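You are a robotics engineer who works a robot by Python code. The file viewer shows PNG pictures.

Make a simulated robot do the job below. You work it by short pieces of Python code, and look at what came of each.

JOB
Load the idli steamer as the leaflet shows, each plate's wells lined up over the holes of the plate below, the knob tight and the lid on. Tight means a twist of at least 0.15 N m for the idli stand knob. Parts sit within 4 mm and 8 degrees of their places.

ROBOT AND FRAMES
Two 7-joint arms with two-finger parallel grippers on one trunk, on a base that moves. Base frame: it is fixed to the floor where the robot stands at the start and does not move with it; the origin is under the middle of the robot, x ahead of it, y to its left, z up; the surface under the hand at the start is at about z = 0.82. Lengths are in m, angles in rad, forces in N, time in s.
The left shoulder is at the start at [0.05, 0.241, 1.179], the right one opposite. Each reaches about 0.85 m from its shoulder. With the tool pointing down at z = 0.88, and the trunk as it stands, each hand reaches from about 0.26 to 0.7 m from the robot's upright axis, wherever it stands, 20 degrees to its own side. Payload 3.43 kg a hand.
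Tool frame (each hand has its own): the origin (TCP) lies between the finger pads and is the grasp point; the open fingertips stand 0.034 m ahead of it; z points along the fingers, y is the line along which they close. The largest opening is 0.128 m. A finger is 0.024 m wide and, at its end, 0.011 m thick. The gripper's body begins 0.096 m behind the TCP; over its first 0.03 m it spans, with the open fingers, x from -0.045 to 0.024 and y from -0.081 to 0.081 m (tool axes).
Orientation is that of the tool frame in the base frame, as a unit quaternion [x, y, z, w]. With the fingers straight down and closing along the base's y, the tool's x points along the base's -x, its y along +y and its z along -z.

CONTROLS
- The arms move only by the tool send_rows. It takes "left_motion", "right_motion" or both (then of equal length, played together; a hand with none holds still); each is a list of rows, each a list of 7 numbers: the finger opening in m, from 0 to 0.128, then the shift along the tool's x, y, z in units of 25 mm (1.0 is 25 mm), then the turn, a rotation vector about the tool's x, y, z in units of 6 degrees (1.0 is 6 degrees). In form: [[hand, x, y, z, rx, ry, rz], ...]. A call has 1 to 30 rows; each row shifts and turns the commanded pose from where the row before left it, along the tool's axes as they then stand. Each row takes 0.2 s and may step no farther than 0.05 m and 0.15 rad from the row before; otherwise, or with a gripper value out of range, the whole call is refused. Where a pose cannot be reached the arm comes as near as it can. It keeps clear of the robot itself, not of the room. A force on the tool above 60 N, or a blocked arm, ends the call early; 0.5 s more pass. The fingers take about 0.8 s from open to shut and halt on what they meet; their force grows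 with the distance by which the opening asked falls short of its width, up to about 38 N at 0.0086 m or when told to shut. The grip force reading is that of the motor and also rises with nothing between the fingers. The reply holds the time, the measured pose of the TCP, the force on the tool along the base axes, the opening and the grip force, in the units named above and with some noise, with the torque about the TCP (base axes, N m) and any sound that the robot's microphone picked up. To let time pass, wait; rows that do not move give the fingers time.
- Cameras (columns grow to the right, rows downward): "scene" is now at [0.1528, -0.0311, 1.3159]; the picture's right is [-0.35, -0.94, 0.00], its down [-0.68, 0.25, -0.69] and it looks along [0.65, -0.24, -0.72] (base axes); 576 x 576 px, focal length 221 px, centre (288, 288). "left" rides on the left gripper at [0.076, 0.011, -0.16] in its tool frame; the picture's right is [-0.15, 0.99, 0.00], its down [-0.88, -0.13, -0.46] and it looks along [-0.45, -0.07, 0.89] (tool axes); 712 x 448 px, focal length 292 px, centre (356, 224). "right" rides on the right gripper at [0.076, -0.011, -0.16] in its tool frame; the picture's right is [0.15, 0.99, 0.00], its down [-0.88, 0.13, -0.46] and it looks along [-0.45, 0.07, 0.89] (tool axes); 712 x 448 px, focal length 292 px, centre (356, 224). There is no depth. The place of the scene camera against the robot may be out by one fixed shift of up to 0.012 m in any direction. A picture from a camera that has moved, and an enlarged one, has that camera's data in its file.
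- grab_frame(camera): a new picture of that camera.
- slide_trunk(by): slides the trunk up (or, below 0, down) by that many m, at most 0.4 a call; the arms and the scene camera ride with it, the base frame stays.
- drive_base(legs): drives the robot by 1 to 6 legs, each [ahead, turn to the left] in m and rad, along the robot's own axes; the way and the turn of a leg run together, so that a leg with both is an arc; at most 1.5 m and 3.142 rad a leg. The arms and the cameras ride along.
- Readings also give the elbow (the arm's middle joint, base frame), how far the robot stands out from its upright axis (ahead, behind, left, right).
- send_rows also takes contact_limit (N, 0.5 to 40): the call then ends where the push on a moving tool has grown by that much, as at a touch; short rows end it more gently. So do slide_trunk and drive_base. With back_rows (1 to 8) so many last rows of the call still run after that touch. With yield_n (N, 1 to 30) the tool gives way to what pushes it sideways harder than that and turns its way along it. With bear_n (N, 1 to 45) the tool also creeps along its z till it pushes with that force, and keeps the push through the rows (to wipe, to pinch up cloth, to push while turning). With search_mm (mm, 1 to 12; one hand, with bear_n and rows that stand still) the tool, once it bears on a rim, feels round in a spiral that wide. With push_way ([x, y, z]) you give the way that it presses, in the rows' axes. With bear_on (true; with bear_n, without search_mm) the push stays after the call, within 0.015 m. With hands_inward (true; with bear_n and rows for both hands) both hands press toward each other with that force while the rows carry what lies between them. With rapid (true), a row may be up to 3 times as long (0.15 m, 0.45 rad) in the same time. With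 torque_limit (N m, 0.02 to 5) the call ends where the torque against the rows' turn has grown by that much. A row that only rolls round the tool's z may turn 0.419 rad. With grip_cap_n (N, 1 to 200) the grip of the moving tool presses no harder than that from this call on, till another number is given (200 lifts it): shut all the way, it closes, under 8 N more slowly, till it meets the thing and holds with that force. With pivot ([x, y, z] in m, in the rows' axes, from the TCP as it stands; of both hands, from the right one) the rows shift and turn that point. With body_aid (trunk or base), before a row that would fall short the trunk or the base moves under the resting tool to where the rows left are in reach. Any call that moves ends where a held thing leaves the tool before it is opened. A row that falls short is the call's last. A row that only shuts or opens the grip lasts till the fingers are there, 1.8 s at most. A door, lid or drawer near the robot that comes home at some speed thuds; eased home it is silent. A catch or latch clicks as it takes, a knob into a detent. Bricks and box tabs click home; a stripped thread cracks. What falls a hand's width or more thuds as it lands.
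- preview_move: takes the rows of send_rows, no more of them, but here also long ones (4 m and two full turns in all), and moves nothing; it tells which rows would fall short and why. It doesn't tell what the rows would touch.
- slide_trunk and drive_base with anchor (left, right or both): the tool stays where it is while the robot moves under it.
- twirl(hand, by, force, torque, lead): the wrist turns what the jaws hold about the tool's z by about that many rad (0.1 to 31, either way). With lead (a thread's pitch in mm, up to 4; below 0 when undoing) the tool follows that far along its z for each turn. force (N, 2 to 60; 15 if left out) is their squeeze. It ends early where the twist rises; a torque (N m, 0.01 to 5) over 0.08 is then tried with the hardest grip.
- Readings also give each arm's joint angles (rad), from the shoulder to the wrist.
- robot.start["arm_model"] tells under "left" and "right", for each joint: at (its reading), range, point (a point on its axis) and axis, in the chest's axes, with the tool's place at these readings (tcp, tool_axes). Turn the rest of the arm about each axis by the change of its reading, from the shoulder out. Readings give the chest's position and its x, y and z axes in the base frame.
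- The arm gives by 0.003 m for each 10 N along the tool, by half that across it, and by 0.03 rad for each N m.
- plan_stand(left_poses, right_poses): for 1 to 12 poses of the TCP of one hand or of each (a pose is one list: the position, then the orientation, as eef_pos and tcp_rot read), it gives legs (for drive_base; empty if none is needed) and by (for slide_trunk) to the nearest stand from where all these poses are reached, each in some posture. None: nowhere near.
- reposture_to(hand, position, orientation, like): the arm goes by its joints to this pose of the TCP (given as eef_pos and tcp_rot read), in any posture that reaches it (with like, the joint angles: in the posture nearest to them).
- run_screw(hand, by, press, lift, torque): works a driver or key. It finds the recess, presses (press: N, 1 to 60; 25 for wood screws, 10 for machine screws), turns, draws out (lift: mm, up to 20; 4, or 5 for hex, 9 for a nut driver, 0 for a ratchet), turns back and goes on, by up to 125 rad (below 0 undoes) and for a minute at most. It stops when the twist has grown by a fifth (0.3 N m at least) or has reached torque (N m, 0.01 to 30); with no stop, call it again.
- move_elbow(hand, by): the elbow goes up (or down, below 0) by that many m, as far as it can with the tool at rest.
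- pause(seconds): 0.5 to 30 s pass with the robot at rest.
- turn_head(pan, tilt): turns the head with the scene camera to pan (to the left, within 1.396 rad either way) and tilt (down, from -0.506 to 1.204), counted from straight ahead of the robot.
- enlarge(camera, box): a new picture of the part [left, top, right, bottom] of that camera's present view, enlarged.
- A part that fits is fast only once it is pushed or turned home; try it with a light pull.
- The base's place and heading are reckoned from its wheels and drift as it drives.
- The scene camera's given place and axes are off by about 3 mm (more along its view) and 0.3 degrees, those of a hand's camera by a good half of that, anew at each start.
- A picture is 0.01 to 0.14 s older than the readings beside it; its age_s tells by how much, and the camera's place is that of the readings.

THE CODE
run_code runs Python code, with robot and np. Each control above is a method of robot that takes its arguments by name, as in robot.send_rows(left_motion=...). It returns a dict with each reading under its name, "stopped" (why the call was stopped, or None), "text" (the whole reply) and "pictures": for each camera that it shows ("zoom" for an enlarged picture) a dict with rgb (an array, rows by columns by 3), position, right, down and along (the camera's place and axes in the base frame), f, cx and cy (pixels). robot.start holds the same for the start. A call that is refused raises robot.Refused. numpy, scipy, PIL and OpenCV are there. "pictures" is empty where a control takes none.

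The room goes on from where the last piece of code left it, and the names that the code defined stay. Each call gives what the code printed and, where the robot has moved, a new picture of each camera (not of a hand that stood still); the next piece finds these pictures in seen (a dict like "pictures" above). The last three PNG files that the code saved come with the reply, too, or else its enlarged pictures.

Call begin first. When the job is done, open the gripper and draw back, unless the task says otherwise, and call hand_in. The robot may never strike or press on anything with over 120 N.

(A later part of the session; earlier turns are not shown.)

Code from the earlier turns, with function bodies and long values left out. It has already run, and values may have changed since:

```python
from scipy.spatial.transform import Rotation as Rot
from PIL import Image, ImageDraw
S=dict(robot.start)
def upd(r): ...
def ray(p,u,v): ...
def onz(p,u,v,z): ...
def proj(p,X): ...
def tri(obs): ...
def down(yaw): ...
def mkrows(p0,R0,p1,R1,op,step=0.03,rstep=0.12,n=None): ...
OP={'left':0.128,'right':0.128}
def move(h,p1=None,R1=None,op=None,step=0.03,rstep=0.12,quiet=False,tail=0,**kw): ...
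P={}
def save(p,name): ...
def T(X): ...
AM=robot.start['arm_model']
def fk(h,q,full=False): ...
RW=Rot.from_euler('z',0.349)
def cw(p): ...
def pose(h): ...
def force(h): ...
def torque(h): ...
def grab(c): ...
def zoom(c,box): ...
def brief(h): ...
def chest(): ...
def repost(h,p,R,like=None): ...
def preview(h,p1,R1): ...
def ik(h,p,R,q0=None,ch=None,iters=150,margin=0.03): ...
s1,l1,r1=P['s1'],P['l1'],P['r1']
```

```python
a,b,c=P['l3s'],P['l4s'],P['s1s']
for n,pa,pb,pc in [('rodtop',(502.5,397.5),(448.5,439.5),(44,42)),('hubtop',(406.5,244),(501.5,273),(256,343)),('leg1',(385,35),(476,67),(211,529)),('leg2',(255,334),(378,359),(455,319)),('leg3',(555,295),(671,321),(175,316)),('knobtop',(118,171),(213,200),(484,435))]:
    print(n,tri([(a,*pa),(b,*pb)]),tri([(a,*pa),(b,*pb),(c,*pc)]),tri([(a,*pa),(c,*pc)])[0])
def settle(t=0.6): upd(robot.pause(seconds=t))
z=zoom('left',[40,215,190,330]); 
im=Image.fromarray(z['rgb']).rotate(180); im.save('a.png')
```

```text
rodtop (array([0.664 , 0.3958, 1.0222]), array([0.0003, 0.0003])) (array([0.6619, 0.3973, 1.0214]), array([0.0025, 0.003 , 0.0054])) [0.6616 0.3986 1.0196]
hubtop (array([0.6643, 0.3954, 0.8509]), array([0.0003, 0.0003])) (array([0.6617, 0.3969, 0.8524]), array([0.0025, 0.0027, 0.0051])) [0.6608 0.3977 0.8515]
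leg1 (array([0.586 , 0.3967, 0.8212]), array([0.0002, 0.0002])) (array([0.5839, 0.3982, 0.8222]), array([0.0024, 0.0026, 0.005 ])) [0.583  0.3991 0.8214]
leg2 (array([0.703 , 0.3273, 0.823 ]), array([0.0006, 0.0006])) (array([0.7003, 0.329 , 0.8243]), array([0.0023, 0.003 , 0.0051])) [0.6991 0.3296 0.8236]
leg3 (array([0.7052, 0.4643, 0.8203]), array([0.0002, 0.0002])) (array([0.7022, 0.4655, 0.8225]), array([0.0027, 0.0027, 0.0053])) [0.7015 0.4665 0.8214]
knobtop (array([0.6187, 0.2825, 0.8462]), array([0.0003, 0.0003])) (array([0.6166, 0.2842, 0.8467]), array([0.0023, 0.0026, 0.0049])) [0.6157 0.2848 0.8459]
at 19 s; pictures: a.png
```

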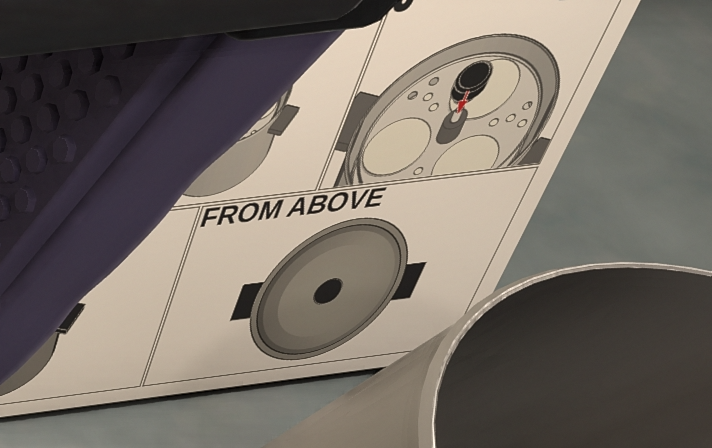

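```python
move('left',[0.60,0.16,1.14],down(0)); settle()
P['l5']=grab('left'); save(P['l5'],'a.png')
move('left',[0.64,0.07,1.14],down(0)); settle()
P['l6']=grab('left')
print(S['left_joint angles'],S['left_elbow'])
```

```text
left pos [0.5984 0.1569 1.1395] z [ 0.002   0.0004 -1.    ] yaw 0.3 F [ 0.7  0.5 -0.4] T [ 0.   -0.03 -0.02] op 0.1283 ff 0.1 stop: None
left pos [0.6419 0.0693 1.139 ] z [ 0.0016  0.0023 -1.    ] yaw 0.1 F [0.3 0.3 0.5] T [ 0.01 -0.03 -0.04] op 0.1283 ff 0.1 stop: None
[2.152, 0.072, -1.906, 1.056, -0.937, 1.632, -2.244] [0.5162, 0.1242, 1.3422]
at 24 s; pictures: scene, left, a.png
```

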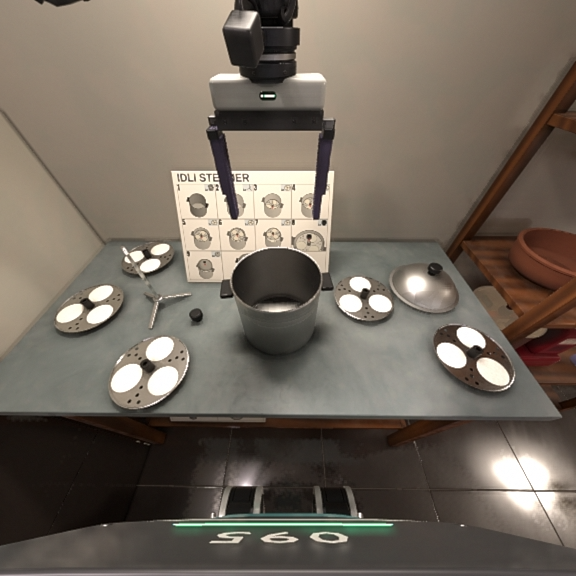

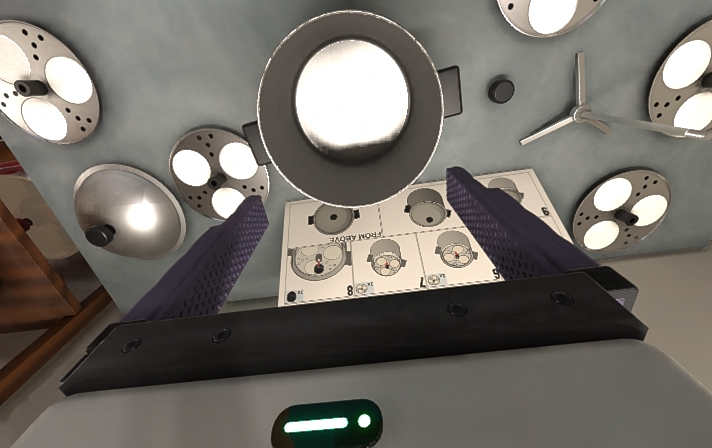

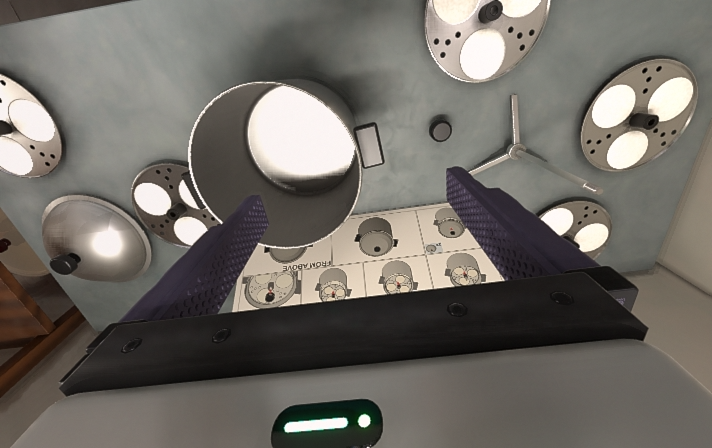

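```python
from scipy.optimize import least_squares
from scipy.ndimage import map_coordinates, gaussian_filter
def circ(c,r,n=90,R=None):
    t=np.linspace(0,2*np.pi,n,endpoint=False)
    X=np.stack([r*np.cos(t),r*np.sin(t),0*t],1)
    if R is not None: X=R.apply(X)
    return X+np.array(c)
def overlay(p,items,name,scale=1,box=None):
    im=Image.fromarray(np.asarray(p['rgb'],np.uint8)); x0=y0=0
    if box: im=im.crop(box); x0,y0=box[:2]
    im=im.resize((int(im.width*scale),int(im.height*scale)),Image.BICUBIC); d=ImageDraw.Draw(im)
    for X,col in items:
        for u,v in np.atleast_2d(proj(p,X)):
            u=(u-x0)*scale;v=(v-y0)*scale; d.ellipse([u-1,v-1,u+1,v+1],fill=col)
    im.save(name)
def fitcirc(obs,x0,fixz=None,fixr=None):
    def unpack(x):
        x=list(x); 
        if fixz is not None: x[2]=fixz
        if fixr is not None: x[3]=fixr
        return np.array(x)
    def res(x):
        x=unpack(x);out=[]
        for p,pts in obs:
            for u,v in pts:
                X=onz(p,u,v,x[2]); out.append(np.hypot(X[0]-x[0],X[1]-x[1])-x[3])
        return np.array(out)
    s=least_squares(res,x0,loss='soft_l1',f_scale=0.0005)
    return unpack(s.x),np.median(np.abs(res(s.x)))
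def edgepts(p,c,r,w=4,mode='ridge',n=120,R=None,minq=0.4):
    g=gaussian_filter(np.asarray(p['rgb'],float).mean(2),0.6)
    A=proj(p,circ(c,r,n,R));B=proj(p,circ(c,r*1.02,n,R));out=[];st=[]
    for i in range(n):
        a=A[i];tg=A[(i+1)%n]-A[i-1];nn=np.array([tg[1],-tg[0]]);nn/=np.linalg.norm(nn)
        if nn@(B[i]-a)<0: nn=-nn
        s=np.arange(-w,w+.01,.1);pts=a+s[:,None]*nn
        if pts.min()<1 or pts[:,0].max()>g.shape[1]-2 or pts[:,1].max()>g.shape[0]-2: continue
        val=map_coordinates(g,[pts[:,1]-0.5,pts[:,0]-0.5],order=3,prefilter=False)
        if mode=='ridge': sc=val-np.median(val)
        elif mode=='out_dark': sc=-np.gradient(val)
        elif mode=='out_bright': sc=np.gradient(val)
        else: sc=np.abs(np.gradient(val))
        k=sc.argmax()
        if 2<k<len(s)-3: out.append(pts[k]);st.append(sc[k])
    out=np.array(out);st=np.array(st)
    return out[st>minq*np.median(st)]
obs=[(P['l6'],[(352,11),(258,110),(350,207),(443,110)]),(P['l5'],[(265,82),(189,150),(275,247),(362,180)]),(P['l3'],[(55,79),(191,200),(130,255)])]
x,e=fitcirc(obs,[0.58,0.07,1.02,0.09]);print(x,e)
for it in range(2):
    obs=[(P[k],edgepts(P[k],x[:3],x[3],w=3)) for k in ['l6','l5','l3','l2']]
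    x,e=fitcirc(obs,x);print(x,e)
POT=x
P['l6z']=zoom('left',[190,0,530,214])
overlay(P['l6z'],[(circ(x[:3],x[3]),'red'),(circ([x[0],x[1],0.822],x[3]-0.002),'cyan')],'a.png',2)
overlay(P['l3'],[(circ(x[:3],x[3]),'red'),(circ([x[0],x[1],0.820],x[3]),'cyan')],'b.png',3,box=(0,60,300,280))
```

```text
[0.6077 0.0684 0.9969 0.0909] 0.00033702943991364975
[0.6083 0.0685 0.998  0.0905] 0.00032828471531548553
[0.6082 0.0685 0.9979 0.0906] 0.00030756390359940045
at 24 s; pictures: a.png, b.png
```

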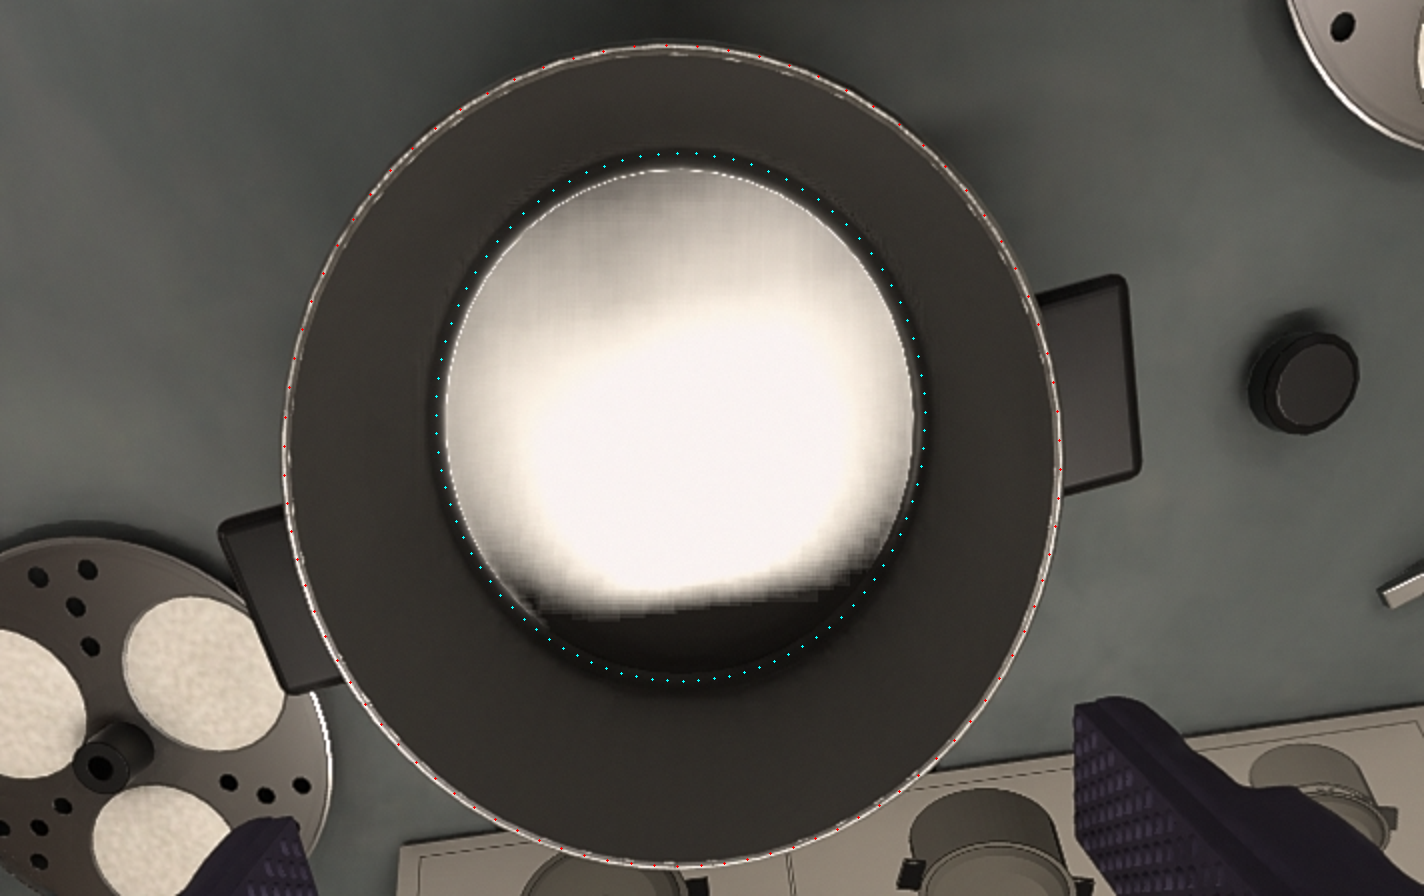

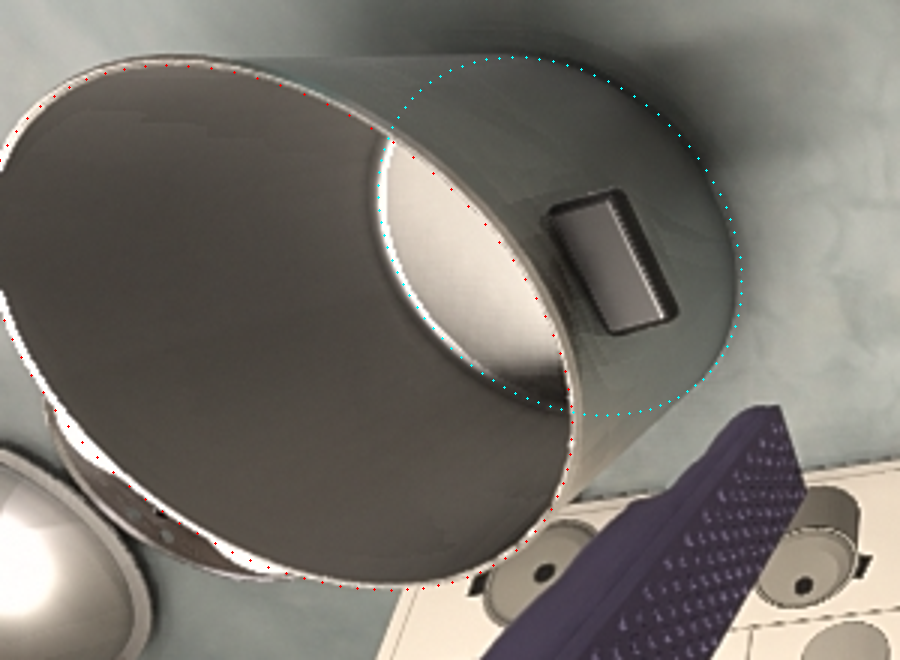

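```python
hl=onz(P['l6z'],1133/2,372/2,0.972);hr=onz(P['l6z'],253/2,607/2,0.972);print(hl,hr,np.degrees(np.arctan2(*(hl-hr)[[1,0]])))
move('left',[0.50,0.33,1.12],down(0))
upd(robot.turn_head(pan=0.1,tilt=0.5))
z=grab('scene')
X=[onz(P['s1'],187,281,0.82)]
z1=zoom('scene',[235,255,331,351]);z2=zoom('scene',[290,255,386,351])
```

```text
[0.5953 0.1835 0.972 ] [ 0.6187 -0.0461  0.972 ] 95.8183485110499
left pos [0.5006 0.3316 1.1203] z [ 0.0063 -0.0009 -1.    ] yaw 0.1 F [-0.   0.3 -0.8] T [ 0.   -0.01 -0.03] op 0.1283 ff 0.1 stop: None
at 28 s; pictures: scene, left, 052_zoom.png, 053_zoom.png
```

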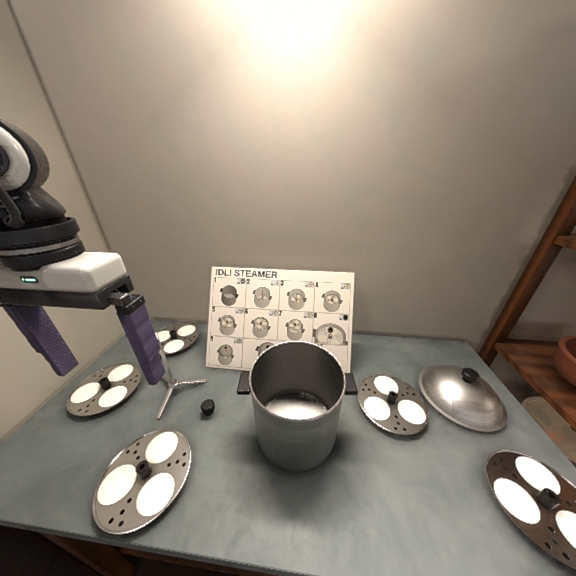

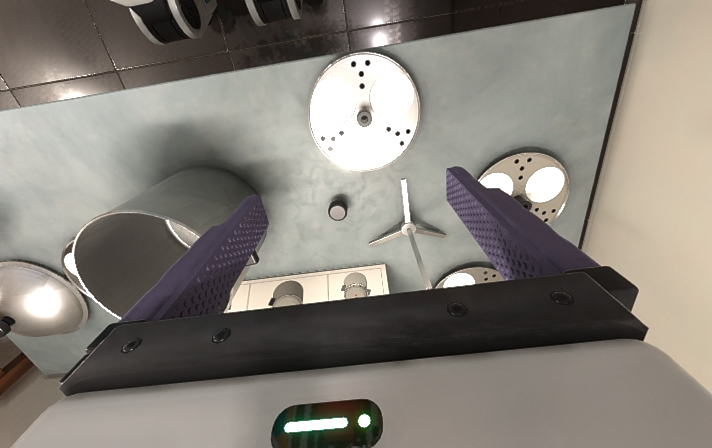

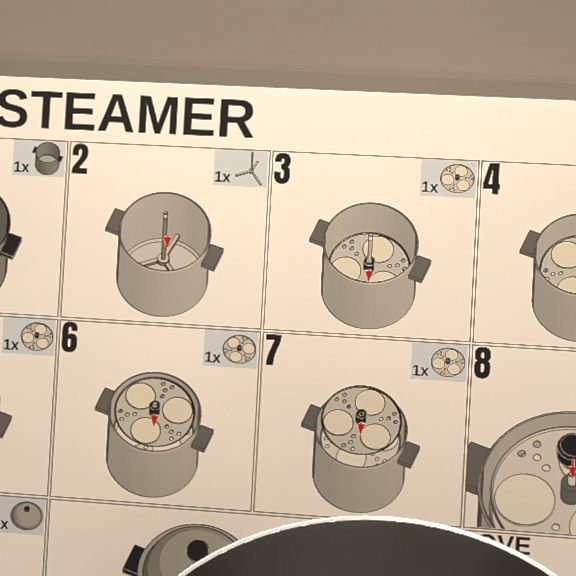

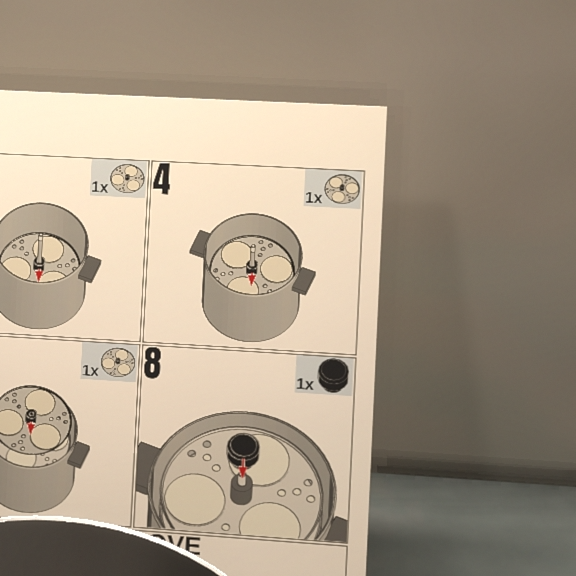

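```python
upd(robot.turn_head(pan=0.0,tilt=0.85))
move('left',[0.53,0.30,0.99],down(0)); settle()
P['p1a']=zoom('left',[260,0,580,201]); save(P['p1a'],'a.png')
move('left',[0.52,0.40,0.99],down(0)); settle()
P['p1b']=zoom('left',[130,0,450,201]); save(P['p1b'],'b.png')
```

```text
left pos [0.5288 0.301  0.9908] z [-0.0023  0.0016 -1.    ] yaw -0.4 F [-0.8  0.9 -0.2] T [-0.03 -0.04 -0.01] op 0.1283 ff 0.1 stop: None
left pos [0.5199 0.3996 0.989 ] z [ 0.0007 -0.0039 -1.    ] yaw 0.1 F [0.2 0.1 0. ] T [-0.   -0.02 -0.01] op 0.1283 ff 0.2 stop: None
at 33 s; pictures: scene, left, a.png, b.png
```

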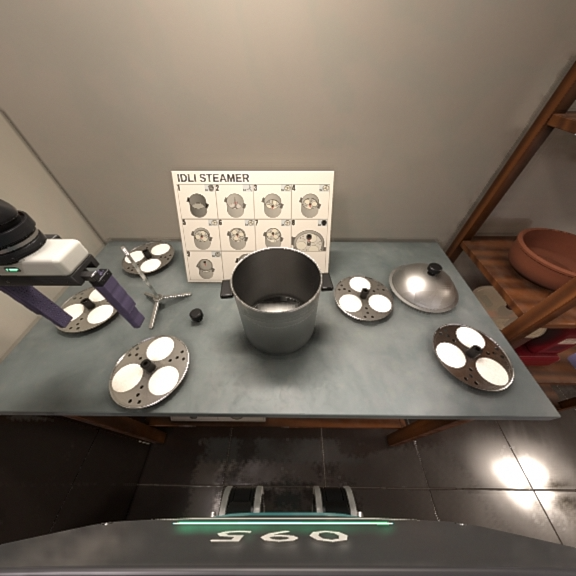

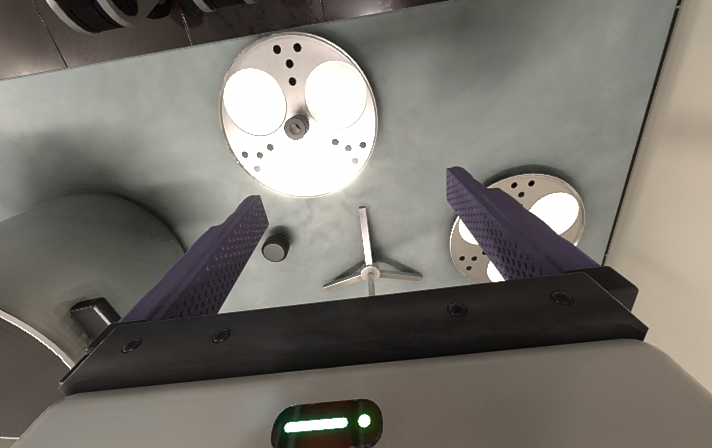

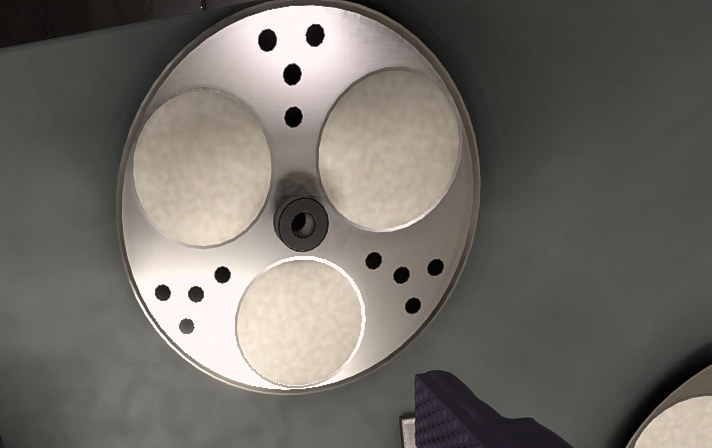

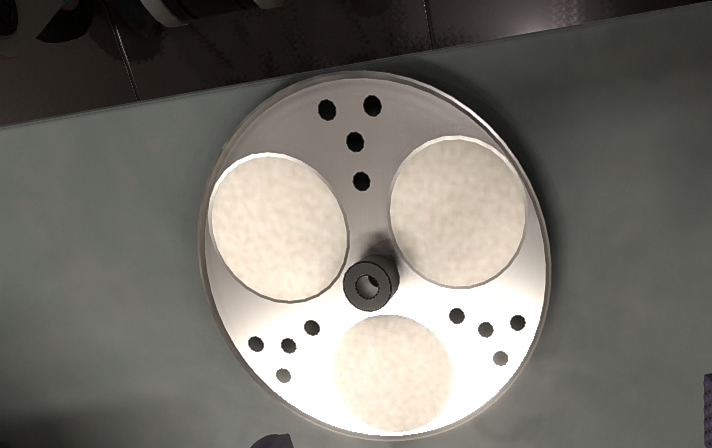

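```python
a,b=P['p1a'],P['p1b']
A=[(267.5,40),(315,35),(292,74.5),(293.5,117),(222.5,274.5),(196,294),(162.5,293),(186.5,326.5),(373.5,260.5),(401.5,275),(435.5,267.5),(413,305.5)]
B=[(327,110),(372,105.5),(355,142),(361.5,181.5),(312,328),(289,346),(256,344),(283.5,376),(457,316),(486,329.5),(518,322.5),(501,358.5)]
H=np.array([tri([(a,*x),(b,*y)])[0] for x,y in zip(A,B)])
c=H.mean(0);print(c,H[:,2])
print(np.c_[np.hypot(*(H-c)[:,:2].T),np.degrees(np.arctan2((H-c)[:,1],(H-c)[:,0]))])
ht=tri([(a,303.5,224),(b,367.5,286)]);print(ht)
zt=ht[0][2]
print('hub d',np.linalg.norm(onz(a,279,224,zt)-onz(a,328,224,zt)),np.linalg.norm(onz(b,343,286,zt)-onz(b,392,286,zt)),'hole',np.linalg.norm(onz(b,355.5,286,zt)-onz(b,379.5,286,zt)))
x,e=fitcirc([(a,[(116.5,205),(480.5,185),(292,394)]),(b,[(198,240),(551,275),(355,70),(390,440)])],[c[0],c[1],0.84,0.08]);print(x,e)
print('rod d',np.linalg.norm(onz(P['l3s'],468,350,0.99)-onz(P['l3s'],487,339,0.99)))
print('knob d',np.linalg.norm(onz(P['l3s'],81,170,0.844)-onz(P['l3s'],158,170,0.844)))
```

```text
[0.4808 0.3442 0.8339] [0.8343 0.8344 0.834  0.8342 0.8344 0.8339 0.8339 0.8339 0.8337 0.8335
 0.8334 0.8336]
[[   0.0687 -175.724 ]
 [   0.0687  168.377 ]
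 [   0.0555  176.3996]
 [   0.0404  176.299 ]
 [   0.0403  -63.8195]
 [   0.0555  -63.6649]
 [   0.0688  -71.7256]
 [   0.0688  -55.6792]
 [   0.0404   56.3082]
 [   0.0556   56.3483]
 [   0.0688   64.2983]
 [   0.0688   48.3406]]
(array([0.4804, 0.3444, 0.8587]), array([0.0005, 0.0005]))
hub d 0.020324429453886444 0.021068163460030605 hole 0.010319100432924683
[0.4806 0.3444 0.8358 0.0804] 0.00011602833805608725
rod d 0.006195312075568146
knob d 0.03134264623816238
at 33 s; pictures: none, as the robot has not moved
```

```python
from scipy import ndimage as ndi
# plate model: origin = hub top centre, yaw = direction of a well
HOLES=np.array([[r*np.cos(np.radians(60+120*k+da)),r*np.sin(np.radians(60+120*k+da)),-0.0248] for k in range(3) for r,da in [(0.0404,0),(0.0555,0),(0.0688,-8),(0.0688,8)]])
def plate_pts(x):
    R=Rot.from_euler('z',x[3])
    if len(x)>4: R=Rot.from_rotvec([x[4],x[5],0])*R
    return R.apply(HOLES)+np.array(x[:3])
def blobs(p,X,rad=0.0037,search=2.3):
    g=np.asarray(p['rgb'],float).mean(2); out={}
    for i,x in enumerate(X):
        u,v=proj(p,x); rp=np.mean([np.linalg.norm(proj(p,x+d)-[u,v]) for d in ([rad,0,0],[0,rad,0])])
        w=int(np.ceil(rp*search)); u0,v0=int(u)-w,int(v)-w
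        if u0<0 or v0<0 or u0+2*w+1>g.shape[1] or v0+2*w+1>g.shape[0]: continue
        pa=gaussian_filter(g[v0:v0+2*w+1,u0:u0+2*w+1],max(0.5,rp/8)); best=None
        for sg in (-1,1):
            d=sg*(pa-np.median(pa)); 
            sm=gaussian_filter(d,rp/2); yy,xx=np.mgrid[:2*w+1,:2*w+1]; sm=np.where(np.hypot(yy-w,xx-w)<w-rp*0.9,sm,-1e9)
            k=np.unravel_index(sm.argmax(),sm.shape)
            if sm[k]<6: continue
            lab,n=ndi.label(d>0.55*np.median(d[np.hypot(yy-k[0],xx-k[1])<rp*0.6]))
            if lab[k]==0: continue
            m=lab==lab[k]
            if m[0].any() or m[-1].any() or m[:,0].any() or m[:,-1].any(): continue
            ar=m.sum()/(np.pi*rp*rp)
            if 0.55<ar<1.5 and (best is None or sm[k]>best[0]): best=(sm[k],xx[m].mean()+u0+0.5,yy[m].mean()+v0+0.5)
        if best: out[i]=best[1:]
    return out
def zoomat(c,X,rad,full=None):
    p=full or grab(c)
    uv=proj(p,circ(X,rad,24)); lo=uv.min(0);hi=uv.max(0);H_,W_=p['rgb'].shape[:2]
    ce=(lo+hi)/2; s=min(1,max((hi-lo)[0]/W_,(hi-lo)[1]/H_,1/6)); w,h=W_*s,H_*s
    l=np.clip(ce[0]-w/2,0,W_-w);t=np.clip(ce[1]-h/2,0,H_-h)
    return zoom(c,[l,t,l+w,t+h])
PL1=np.array([0.4806,0.3444,0.8587,np.radians(-3.7)])
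CALV={'left':[],'right':[]}
def calview(h,x,yaw,z,off=0.04,lat=0.0,tilt=None):
    R=down(np.radians(yaw)) 
    if tilt is not None: R=R*Rot.from_rotvec(np.radians(tilt))
    c=np.array([x[0],x[1],0.834]); p=c-R.apply([0,0,z-0.834])-R.apply([off,lat,0])
    move(h,p,R,quiet=True); settle(0.8); brief(h)
    pz=zoomat(h,c,0.085); d=blobs(pz,plate_pts(x)); CALV[h].append((pz,d)); print(len(d),S[h+'_joint angles']); return pz
for k in ['p1a','p1b']:
    d=blobs(P[k],plate_pts(PL1)); CALV['left'].append((P[k],d)); print(len(d))
for i,yaw in enumerate([0,60,120]):
    pz=calview('left',PL1,yaw,0.99 if i!=1 else 0.95); save(pz,'abc'[i]+'.png')
```

```text
12
12
left pos [0.5207 0.3445 0.99  ] z [ 0.  0. -1.] yaw 0.1 F [ 0.1  1.  -0.5] T [ 0.01  0.03 -0.01] op 0.1283 ff 0.1 stop: None
12 [2.175, 1.096, -2.133, 2.054, -1.344, 1.44, -2.281]
left pos [0.5004 0.3781 0.9503] z [ 0.  0. -1.] yaw 60.0 F [ 0.3 -0.9 -0.7] T [-0.    0.04  0.01] op 0.1283 ff 0.1 stop: None
12 [2.101, 1.255, -2.147, 2.114, -1.468, 1.431, -1.297]
left pos [0.4603 0.3783 0.9906] z [ 0.  0. -1.] yaw 120.1 F [-0.7 -0.1  0.4] T [ 0.03  0.   -0.01] op 0.1283 ff 0.1 stop: None
11 [2.297, 1.358, -2.168, 2.244, -1.386, 1.576, -0.211]
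at 40 s; pictures: scene, left, a.png, b.png, c.png
```

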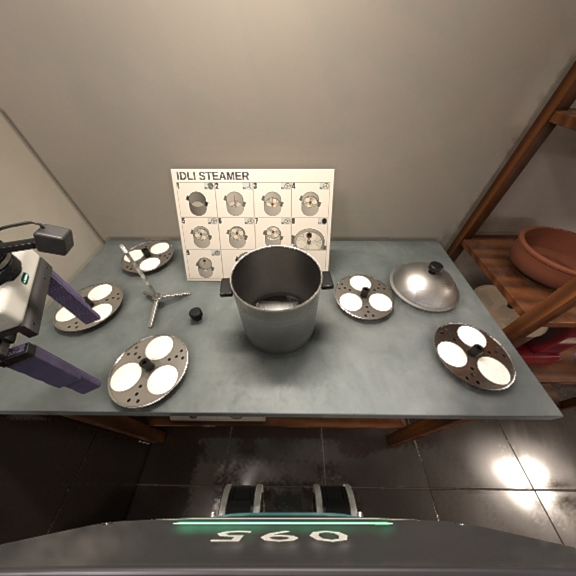

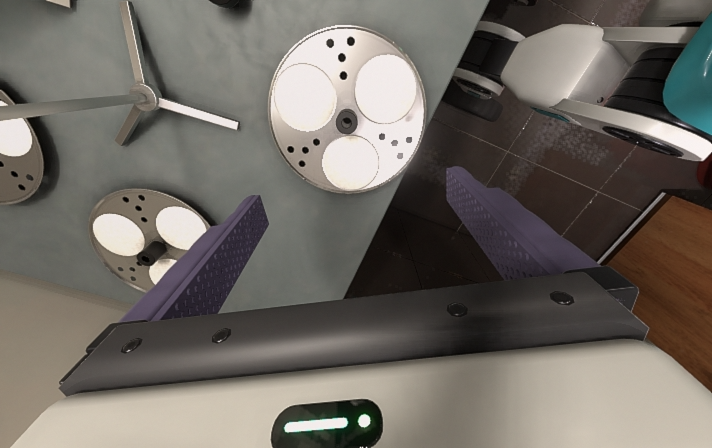

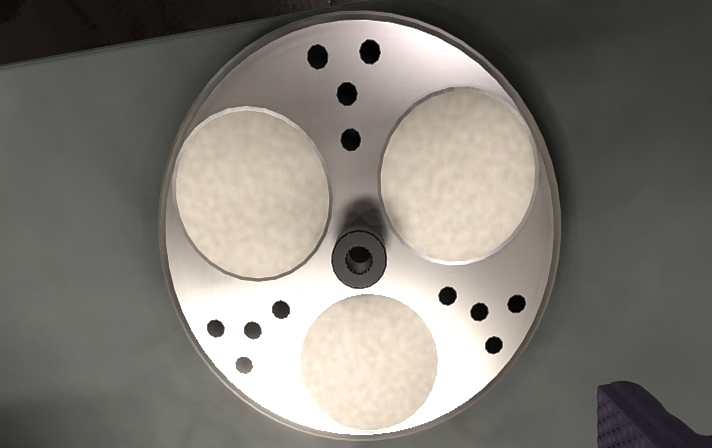

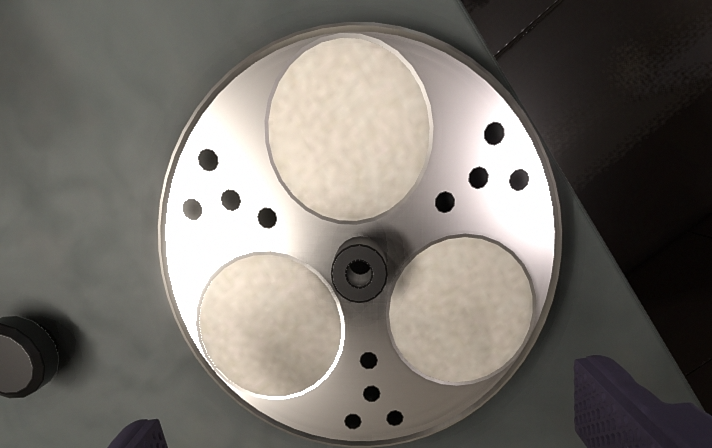

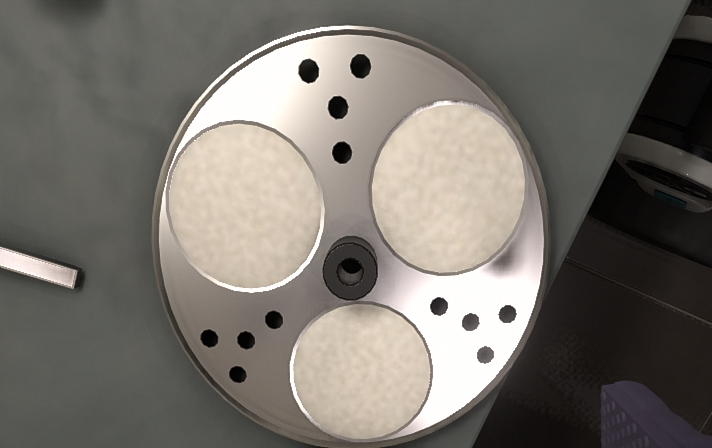

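```python
calview('left',PL1,180,0.94,off=0.03)
calview('left',PL1,180,1.06,off=0.03)
calview('left',PL1,90,1.08,off=0.0)
calview('left',PL1,20,0.93,off=0.025)
def corr(p,d):
    q=dict(p); M=np.array([p['right'],p['down'],p['along']]).T
    q['position']=np.array(p['position'])+M@d[:3]
    M2=M@Rot.from_rotvec(d[3:6]).as_matrix()
    q['right'],q['down'],q['along']=M2.T
    return q
def calib(h,x0,views=None,fixscale=False):
    views=views or CALV[h]
    def res(y):
        out=[];x=y[6:10]
        X=plate_pts(x); X[:,:2]=x[:2]+(X[:,:2]-x[:2])*(1+y[10])
        for p,d in views:
            q=corr(p,y[:6]); ii=list(d)
            dist=np.linalg.norm(X.mean(0)-q['position'])
            out+=list(((proj(q,X[ii])-np.array([d[i] for i in ii]))*dist/p['f']/0.0004).ravel())
        return np.r_[out,y[:3]/0.002*3,y[3:6]/0.003*3,y[10]/(1e-5 if fixscale else 0.01)]
    y0=np.r_[np.zeros(6),x0,0]
    s=least_squares(res,y0,x_scale=0.001)
    r=res(s.x)[:-7]*0.4;print('rms mm',np.sqrt((r**2).mean()),'before',np.sqrt((res(y0)[:-7]**2).mean())*0.4)
    k=0
    for p,d in views: print(r[k:k+2*len(d)].reshape(-1,2).mean(0),end=' ');k+=2*len(d)
    return s.x
y=calib('left',PL1);print('\n',y, np.degrees(y[9]))
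```

```text
left pos [0.4516 0.3459 0.9423] z [-0.0027  0.0036 -1.    ] yaw -179.9 F [ 0.2  0.4 -0.6] T [ 0.01 -0.03  0.  ] op 0.1283 ff 0.0 stop: None
11 [2.128, 1.281, -2.182, 2.328, -1.511, 1.417, 0.988]
left pos [0.4492 0.3453 1.0582] z [-0.0032 -0.0046 -1.    ] yaw -179.9 F [-0.2 -0.6  0.4] T [-0.02  0.02  0.02] op 0.1283 ff 0.0 stop: None
10 [2.32, 1.257, -1.95, 2.239, -1.182, 1.698, 0.956]
left pos [0.4809 0.3425 1.0788] z [ 0.0023  0.0033 -1.    ] yaw 90.0 F [-0.1  0.5  0. ] T [0.02 0.02 0.02] op 0.1283 ff 0.1 stop: None
0 [2.199, 1.176, -1.812, 2.112, -1.196, 1.742, -0.641]
left pos [0.5052 0.3538 0.9299] z [ 0.0007 -0.0019 -1.    ] yaw 20.0 F [-0.1  0.3 -0.6] T [-0.01 -0.01  0.02] op 0.1283 ff 0.1 stop: None
11 [1.899, 1.199, -1.986, 2.122, -1.527, 1.417, -1.908]
Traceback (most recent call last):
  File "code20", line 28, in <module>
    y=calib('left',PL1);print('\n',y, np.degrees(y[9]))
  File "code20", line 23, in calib
    s=least_squares(res,y0,x_scale=0.001)
  File "code20", line 20, in res
    out+=list(((proj(q,X[ii])-np.array([d[i] for i in ii]))*dist/p['f']/0.0004).ravel())
                ~~~~~~~~~~~~~^~~~~~~~~~~~~~~~~~~~~~~~~~~~~
ValueError: operands could not be broadcast together with shapes (0,2) (0,)
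at 53 s; pictures: scene, left, 083_zoom.png, 087_zoom.png, 091_zoom.png
```

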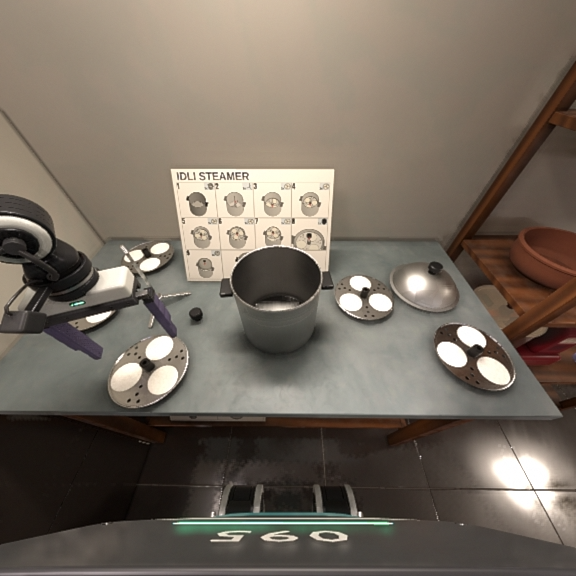

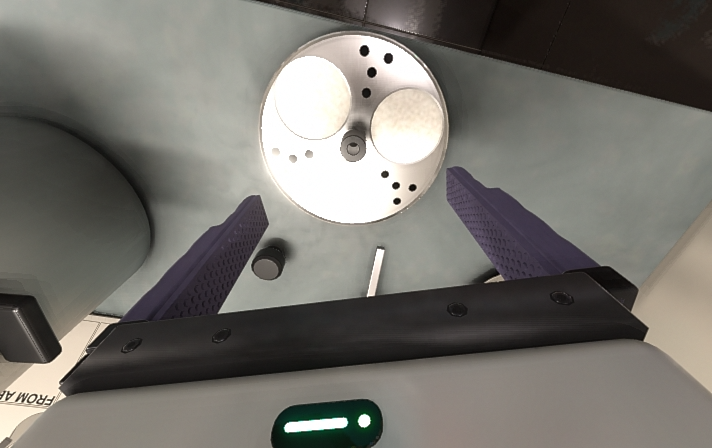

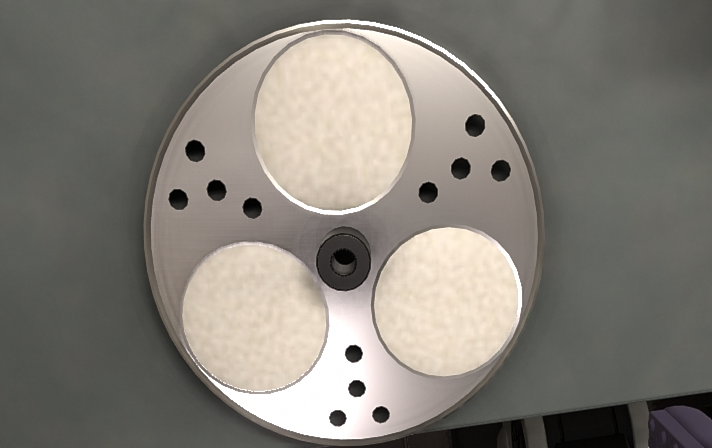

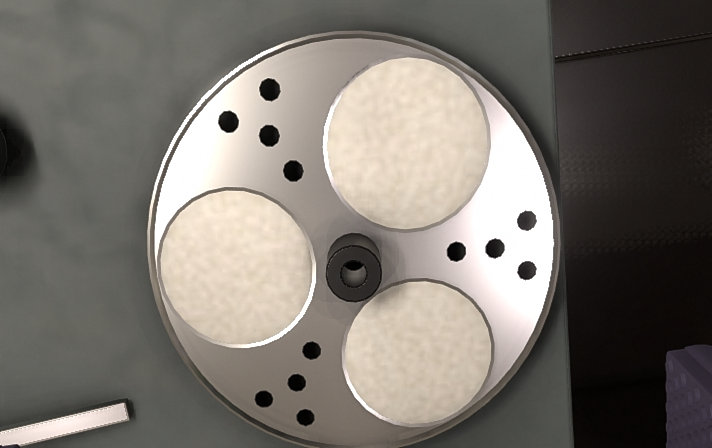

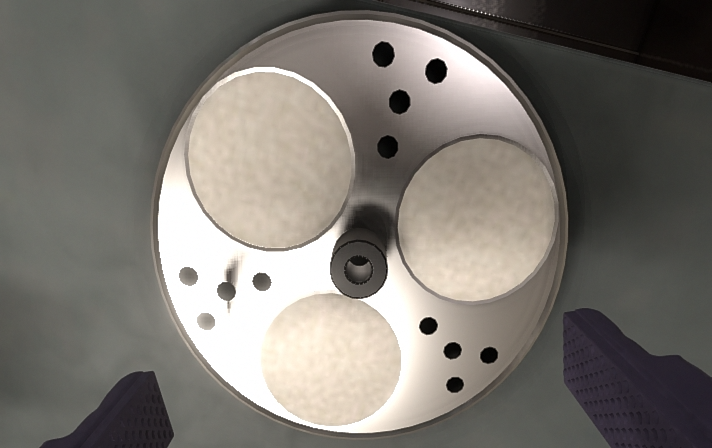

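```python
y=calib('left',PL1,[v for v in CALV['left'] if len(v[1])>5]);print('\n',y, np.degrees(y[9]))
CALV['left']=[(p,blobs(corr(p,y[:6]),plate_pts(y[6:10]))) for p,d in CALV['left']]
print([len(d) for p,d in CALV['left']])
y=calib('left',y[6:10]);print('\n',y, np.degrees(y[9]))
YL=y
```

```text
rms mm 0.7405984954213993 before 2.4372791015644273
[ 0.6242 -0.2312] [ 1.1547 -0.8763] [-0.4297 -0.1216] [-1.1855 -0.6205] [-0.5732 -0.6313] [0.2846 0.999 ] [0.1025 0.4428] [-0.0138  1.3215] 
 [ 0.0006  0.0005  0.0004  0.0052  0.0027  0.0046  0.4799  0.3472  0.8562
 -0.0676  0.006 ] -3.872939225914327
[12, 12, 12, 12, 12, 12, 12, 12, 11]
rms mm 0.7492826306996059 before 1.994798186747238
[ 1.0528 -0.2238] [ 1.0146 -0.7281] [-0.2593 -0.0169] [-1.1601 -0.5364] [-0.6543 -0.4079] [0.0636 0.9338] [0.055  0.8933] [-0.2168 -1.0702] [0.0788 1.3651] 
 [ 0.0009  0.0019  0.001   0.0094  0.0017  0.0041  0.4799  0.3473  0.8579
 -0.0676 -0.001 ] -3.875108781411283
at 53 s; pictures: none, as the robot has not moved
```

```python
for i in range(5):
    settle(0.5); p=grab('left'); q,R=pose('left')
    cp,cR=chest(); t,Rt=fk('left',S['left_joint angles'])
    print(q,S['left_tcp_rot'],'|',p['position'],p['along'],'|',R.inv().apply(p['position']-q),'| fk',cR.apply(t)+cp, S['robot x, y, heading'])
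print(S['text'])
```

```text
[0.5052 0.3539 0.9299] [0.0, 1.0, -0.001, 0.0] | [0.4275 0.3377 1.0909] [ 0.4475  0.0885 -0.8898] | [ 0.0786  0.0111 -0.161 ] | fk [0.5045 0.3538 0.9312] [0.1385, -0.0005, -0.343]
[0.5053 0.3538 0.9299] [0.0, 1.0, -0.001, 0.0] | [0.4275 0.3376 1.0909] [ 0.4475  0.0885 -0.8898] | [ 0.0786  0.0111 -0.161 ] | fk [0.5045 0.3538 0.9312] [0.1385, -0.0005, -0.343]
[0.5053 0.3538 0.9299] [0.0, 1.0, -0.001, 0.0] | [0.4275 0.3376 1.0909] [ 0.4475  0.0885 -0.8898] | [ 0.0786  0.0111 -0.161 ] | fk [0.504  0.3538 0.9306] [0.1385, -0.0005, -0.343]
[0.5053 0.3538 0.9299] [0.0, 1.0, -0.001, 0.0] | [0.4275 0.3376 1.0909] [ 0.4475  0.0885 -0.8898] | [ 0.0786  0.0111 -0.161 ] | fk [0.504  0.3538 0.9306] [0.1385, -0.0005, -0.343]
[0.5053 0.3538 0.9299] [0.0, 1.0, -0.001, 0.0] | [0.4275 0.3376 1.0909] [ 0.4475  0.0885 -0.8898] | [ 0.0786  0.0111 -0.161 ] | fk [0.504  0.3538 0.9306] [0.1385, -0.0005, -0.343]
clock: 55.5
left_eef_pos: [0.5958, 0.1597, 0.9299]
left_tcp_rot: [0.0, 1.0, -0.001, 0.0]
left_ft_force: [0.1, 0.4, 0.1]
left_mean force: [0.1, 0.21, 0.14]
left_ft_torque: [-0.01, -0.02, 0.0]
left_opening: 0.1283
left_finger_force: 0.0
left_joint angles: [1.899, 1.199, -1.986, 2.122, -1.527, 1.417, -1.908]
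left_elbow: [0.4781, 0.4336, 1.2122]
right_eef_pos: [0.253, -0.3942, 1.1522]
right_tcp_rot: [0.169, 0.986, 0.0, 0.001]
right_ft_force: [0.0, -0.2, -0.3]
right_mean force: [0.27, -0.16, -0.15]
right_ft_torque: [-0.02, -0.01, 0.02]
right_opening: 0.1281
right_finger_force: 0.0
right_joint angles: [2.946, 1.389, -2.147, 2.262, -0.866, 2.014, -2.175]
right_elbow: [0.0295, -0.5388, 1.2471]
trunk travel left (down, up): [-0.351, 0.05]
robot x, y, heading: [0.1385, -0.0005, -0.343]
stands out: [0.425, 0.28, 0.591, 0.609]
chest position: [0.138, -0.001, 1.1773]
chest axes: [[0.9426, -0.3339, 0.0], [0.3339, 0.9426, 0.0], [0.0, 0.0, 1.0]]
head pan, tilt: [0.0, 0.85]
at 56 s; pictures: scene
```

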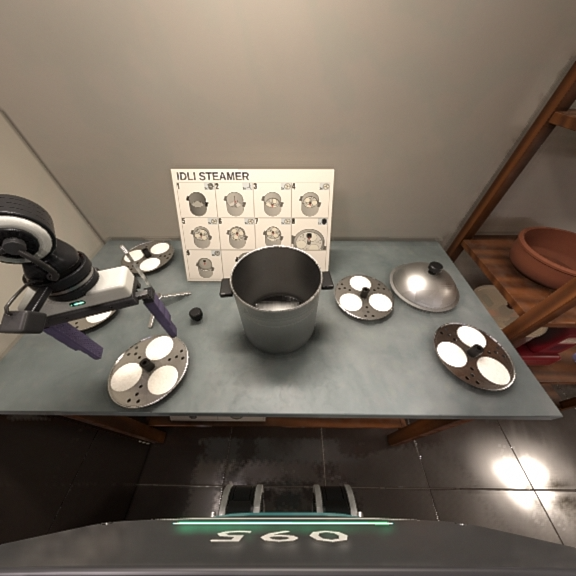

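```python
L=[([0.5288,0.301,0.9908],[-0.0023,0.0016],-0.4),([0.5199,0.3996,0.989],[0.0007,-0.0039],0.1),([0.5207,0.3445,0.99],[0,0],0.1),([0.5004,0.3781,0.9503],[0,0],60),([0.4603,0.3783,0.9906],[0,0],120.1),([0.4516,0.3459,0.9423],[-0.0027,0.0036],180.1),([0.4492,0.3453,1.0582],[-0.0032,-0.0046],180.1),([0.4809,0.3425,1.0788],[0.0023,0.0033],90),([0.5052,0.3538,0.9299],[0.0007,-0.0019],20)]
for (q,z,yw),(p,d) in zip(L,CALV['left']):
    R=Rot.from_rotvec([z[1],-z[0],0])*down(np.radians(yw))
    print(R.inv().apply(p['position']-np.array(q)),R.inv().apply(p['along']),R.inv().apply(p['right']),p['f'],p['cx'],p['cy'],p.get('age_s'))
def fitplate(views,x0,tilt=False,fixz=None):
    def res(x):
        x=np.array(x)
        if fixz is not None: x[2]=fixz
        X=plate_pts(x);out=[]
        for p,d in views:
            ii=list(d); dist=np.linalg.norm(X.mean(0)-p['position'])
            out+=list(((proj(p,X[ii])-np.array([d[i] for i in ii]))*dist/p['f']*1000).ravel())
        return np.array(out)
    x0=np.r_[x0[:4],[0,0]] if tilt else np.array(x0[:4])
    s=least_squares(res,x0,x_scale=0.001,loss='soft_l1',f_scale=0.4); x=s.x
    if fixz is not None: x[2]=fixz
    return x,np.sqrt((res(x)**2).mean())
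for p,d in CALV['left']: print(fitplate([(p,d)],PL1,True),fitplate([(p,d)],PL1))
```

```text
[ 0.0763  0.0088 -0.1592] [-0.4531 -0.066   0.8891] [-0.146   0.9893 -0.0011] 649.4 213.6 498.4 0.043
[ 0.0761  0.008  -0.1602] [-0.4505 -0.0614  0.8907] [-0.1457  0.9893 -0.0057] 649.4 502.9 498.4 0.045
[ 0.0757  0.0099 -0.1605] [-0.4499 -0.0648  0.8907] [-0.146   0.9892 -0.0018] 734.3 369.8 525.9 0.046
[ 0.0754  0.0127 -0.1595] [-0.4498 -0.0669  0.8906] [-0.1455  0.9894  0.0008] 650.5 372.7 483.7 0.048
[ 0.0754  0.0111 -0.1604] [-0.4518 -0.0637  0.8898] [-0.1451  0.9894 -0.0029] 734.6 373.6 526.0 0.05
[ 0.0751  0.0129 -0.1577] [-0.4468 -0.0686  0.8921] [-0.1471  0.9891  0.0024] 650.5 363.8 454.7 0.051
[ 0.0764  0.0126 -0.1596] [-0.4526 -0.068   0.8892] [-0.1475  0.9891  0.0005] 895.6 371.3 583.0 0.053
[ 0.0752  0.0105 -0.1607] [-0.452  -0.0658  0.8896] [-0.1453  0.9894 -0.0007] 1013.6 352.5 545.2 0.022
[ 0.0785  0.0111 -0.161 ] [-0.4507 -0.0681  0.89  ] [-0.1496  0.9888 -0.0001] 640.9 364.8 434.8 0.024
(array([ 0.4805,  0.3443,  0.8581, -0.0646,  0.0002,  0.0012]), np.float64(0.05247189607759033)) (array([ 0.4804,  0.3443,  0.8581, -0.0646]), np.float64(0.052658990122480896))
(array([ 0.4812,  0.3442,  0.8584, -0.065 , -0.0015,  0.0007]), np.float64(0.0676080948868409)) (array([ 0.4812,  0.3442,  0.8584, -0.0649]), np.float64(0.0685152106739609))
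(array([ 0.4803,  0.3455,  0.8587, -0.0646,  0.0028, -0.0079]), np.float64(0.0683522277338588)) (array([ 0.4805,  0.3455,  0.8588, -0.0648]), np.float64(0.0747426350894011))
(array([ 0.4809,  0.3477,  0.8581, -0.0643,  0.0009, -0.0045]), np.float64(0.05443235626739379)) (array([ 0.4811,  0.3477,  0.8582, -0.0641]), np.float64(0.060102840056787475))
(array([ 0.4808,  0.3487,  0.8583, -0.0644,  0.01  ,  0.0067]), np.float64(0.05678024553468636)) (array([ 0.4806,  0.349 ,  0.8585, -0.0647]), np.float64(0.06625655474679212))
(array([ 0.4805,  0.3486,  0.8582, -0.0668,  0.0125,  0.0012]), np.float64(0.06984009265663103)) (array([ 0.4805,  0.3489,  0.8583, -0.0658]), np.float64(0.07874781508961927))
(array([ 0.4794,  0.3492,  0.8572, -0.0659,  0.0101,  0.0017]), np.float64(0.062275769865178195)) (array([ 0.4793,  0.3495,  0.8573, -0.0654]), np.float64(0.06598652266287729))
(array([ 0.4822,  0.3499,  0.8568, -0.0643,  0.0055,  0.0013]), np.float64(0.04872983842431895)) (array([ 0.4822,  0.35  ,  0.857 , -0.0645]), np.float64(0.05434603150572933))
(array([ 0.4793,  0.3453,  0.8586, -0.0653,  0.0028, -0.0011]), np.float64(0.07077336004286547)) (array([ 0.4793,  0.3454,  0.8587, -0.0655]), np.float64(0.07583549884406714))
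at 56 s; pictures: none, as the robot has not moved
```

```python
move('left',[0.50,0.34,1.10],down(np.radians(20)),quiet=True)
move('left',[0.58,0.06,1.14],down(np.radians(90)),op=0.02,quiet=True)
upd(robot.turn_head(pan=0.0,tilt=0.3)); settle(); brief('left')
z=zoom('scene',[178,130,398,350+60][:3]+[350])
g=grab('scene');p,R=pose('left')
box=np.array([[x,y,zz] for x in(-0.045,0.024) for y in (-0.081,0.081) for zz in(-0.096,-0.126)])
print(proj(g,R.apply(box)+p),proj(g,p))
```

```text
left pos [0.579  0.0584 1.1391] z [-0.0028 -0.0005 -1.    ] yaw 89.7 F [ 0.3  0.5 -0.4] T [-0.01  0.01  0.  ] op 0.0197 ff 0.2 stop: None
[[257.331  300.0579]
 [256.5898 283.1987]
 [234.1261 355.5389]
 [231.8983 328.8328]
 [297.6577 300.2161]
 [297.8807 283.3225]
 [302.3315 356.0147]
 [302.9083 329.224 ]] [282.2999 379.693 ]
at 62 s; pictures: scene, left, 108_zoom.png
```

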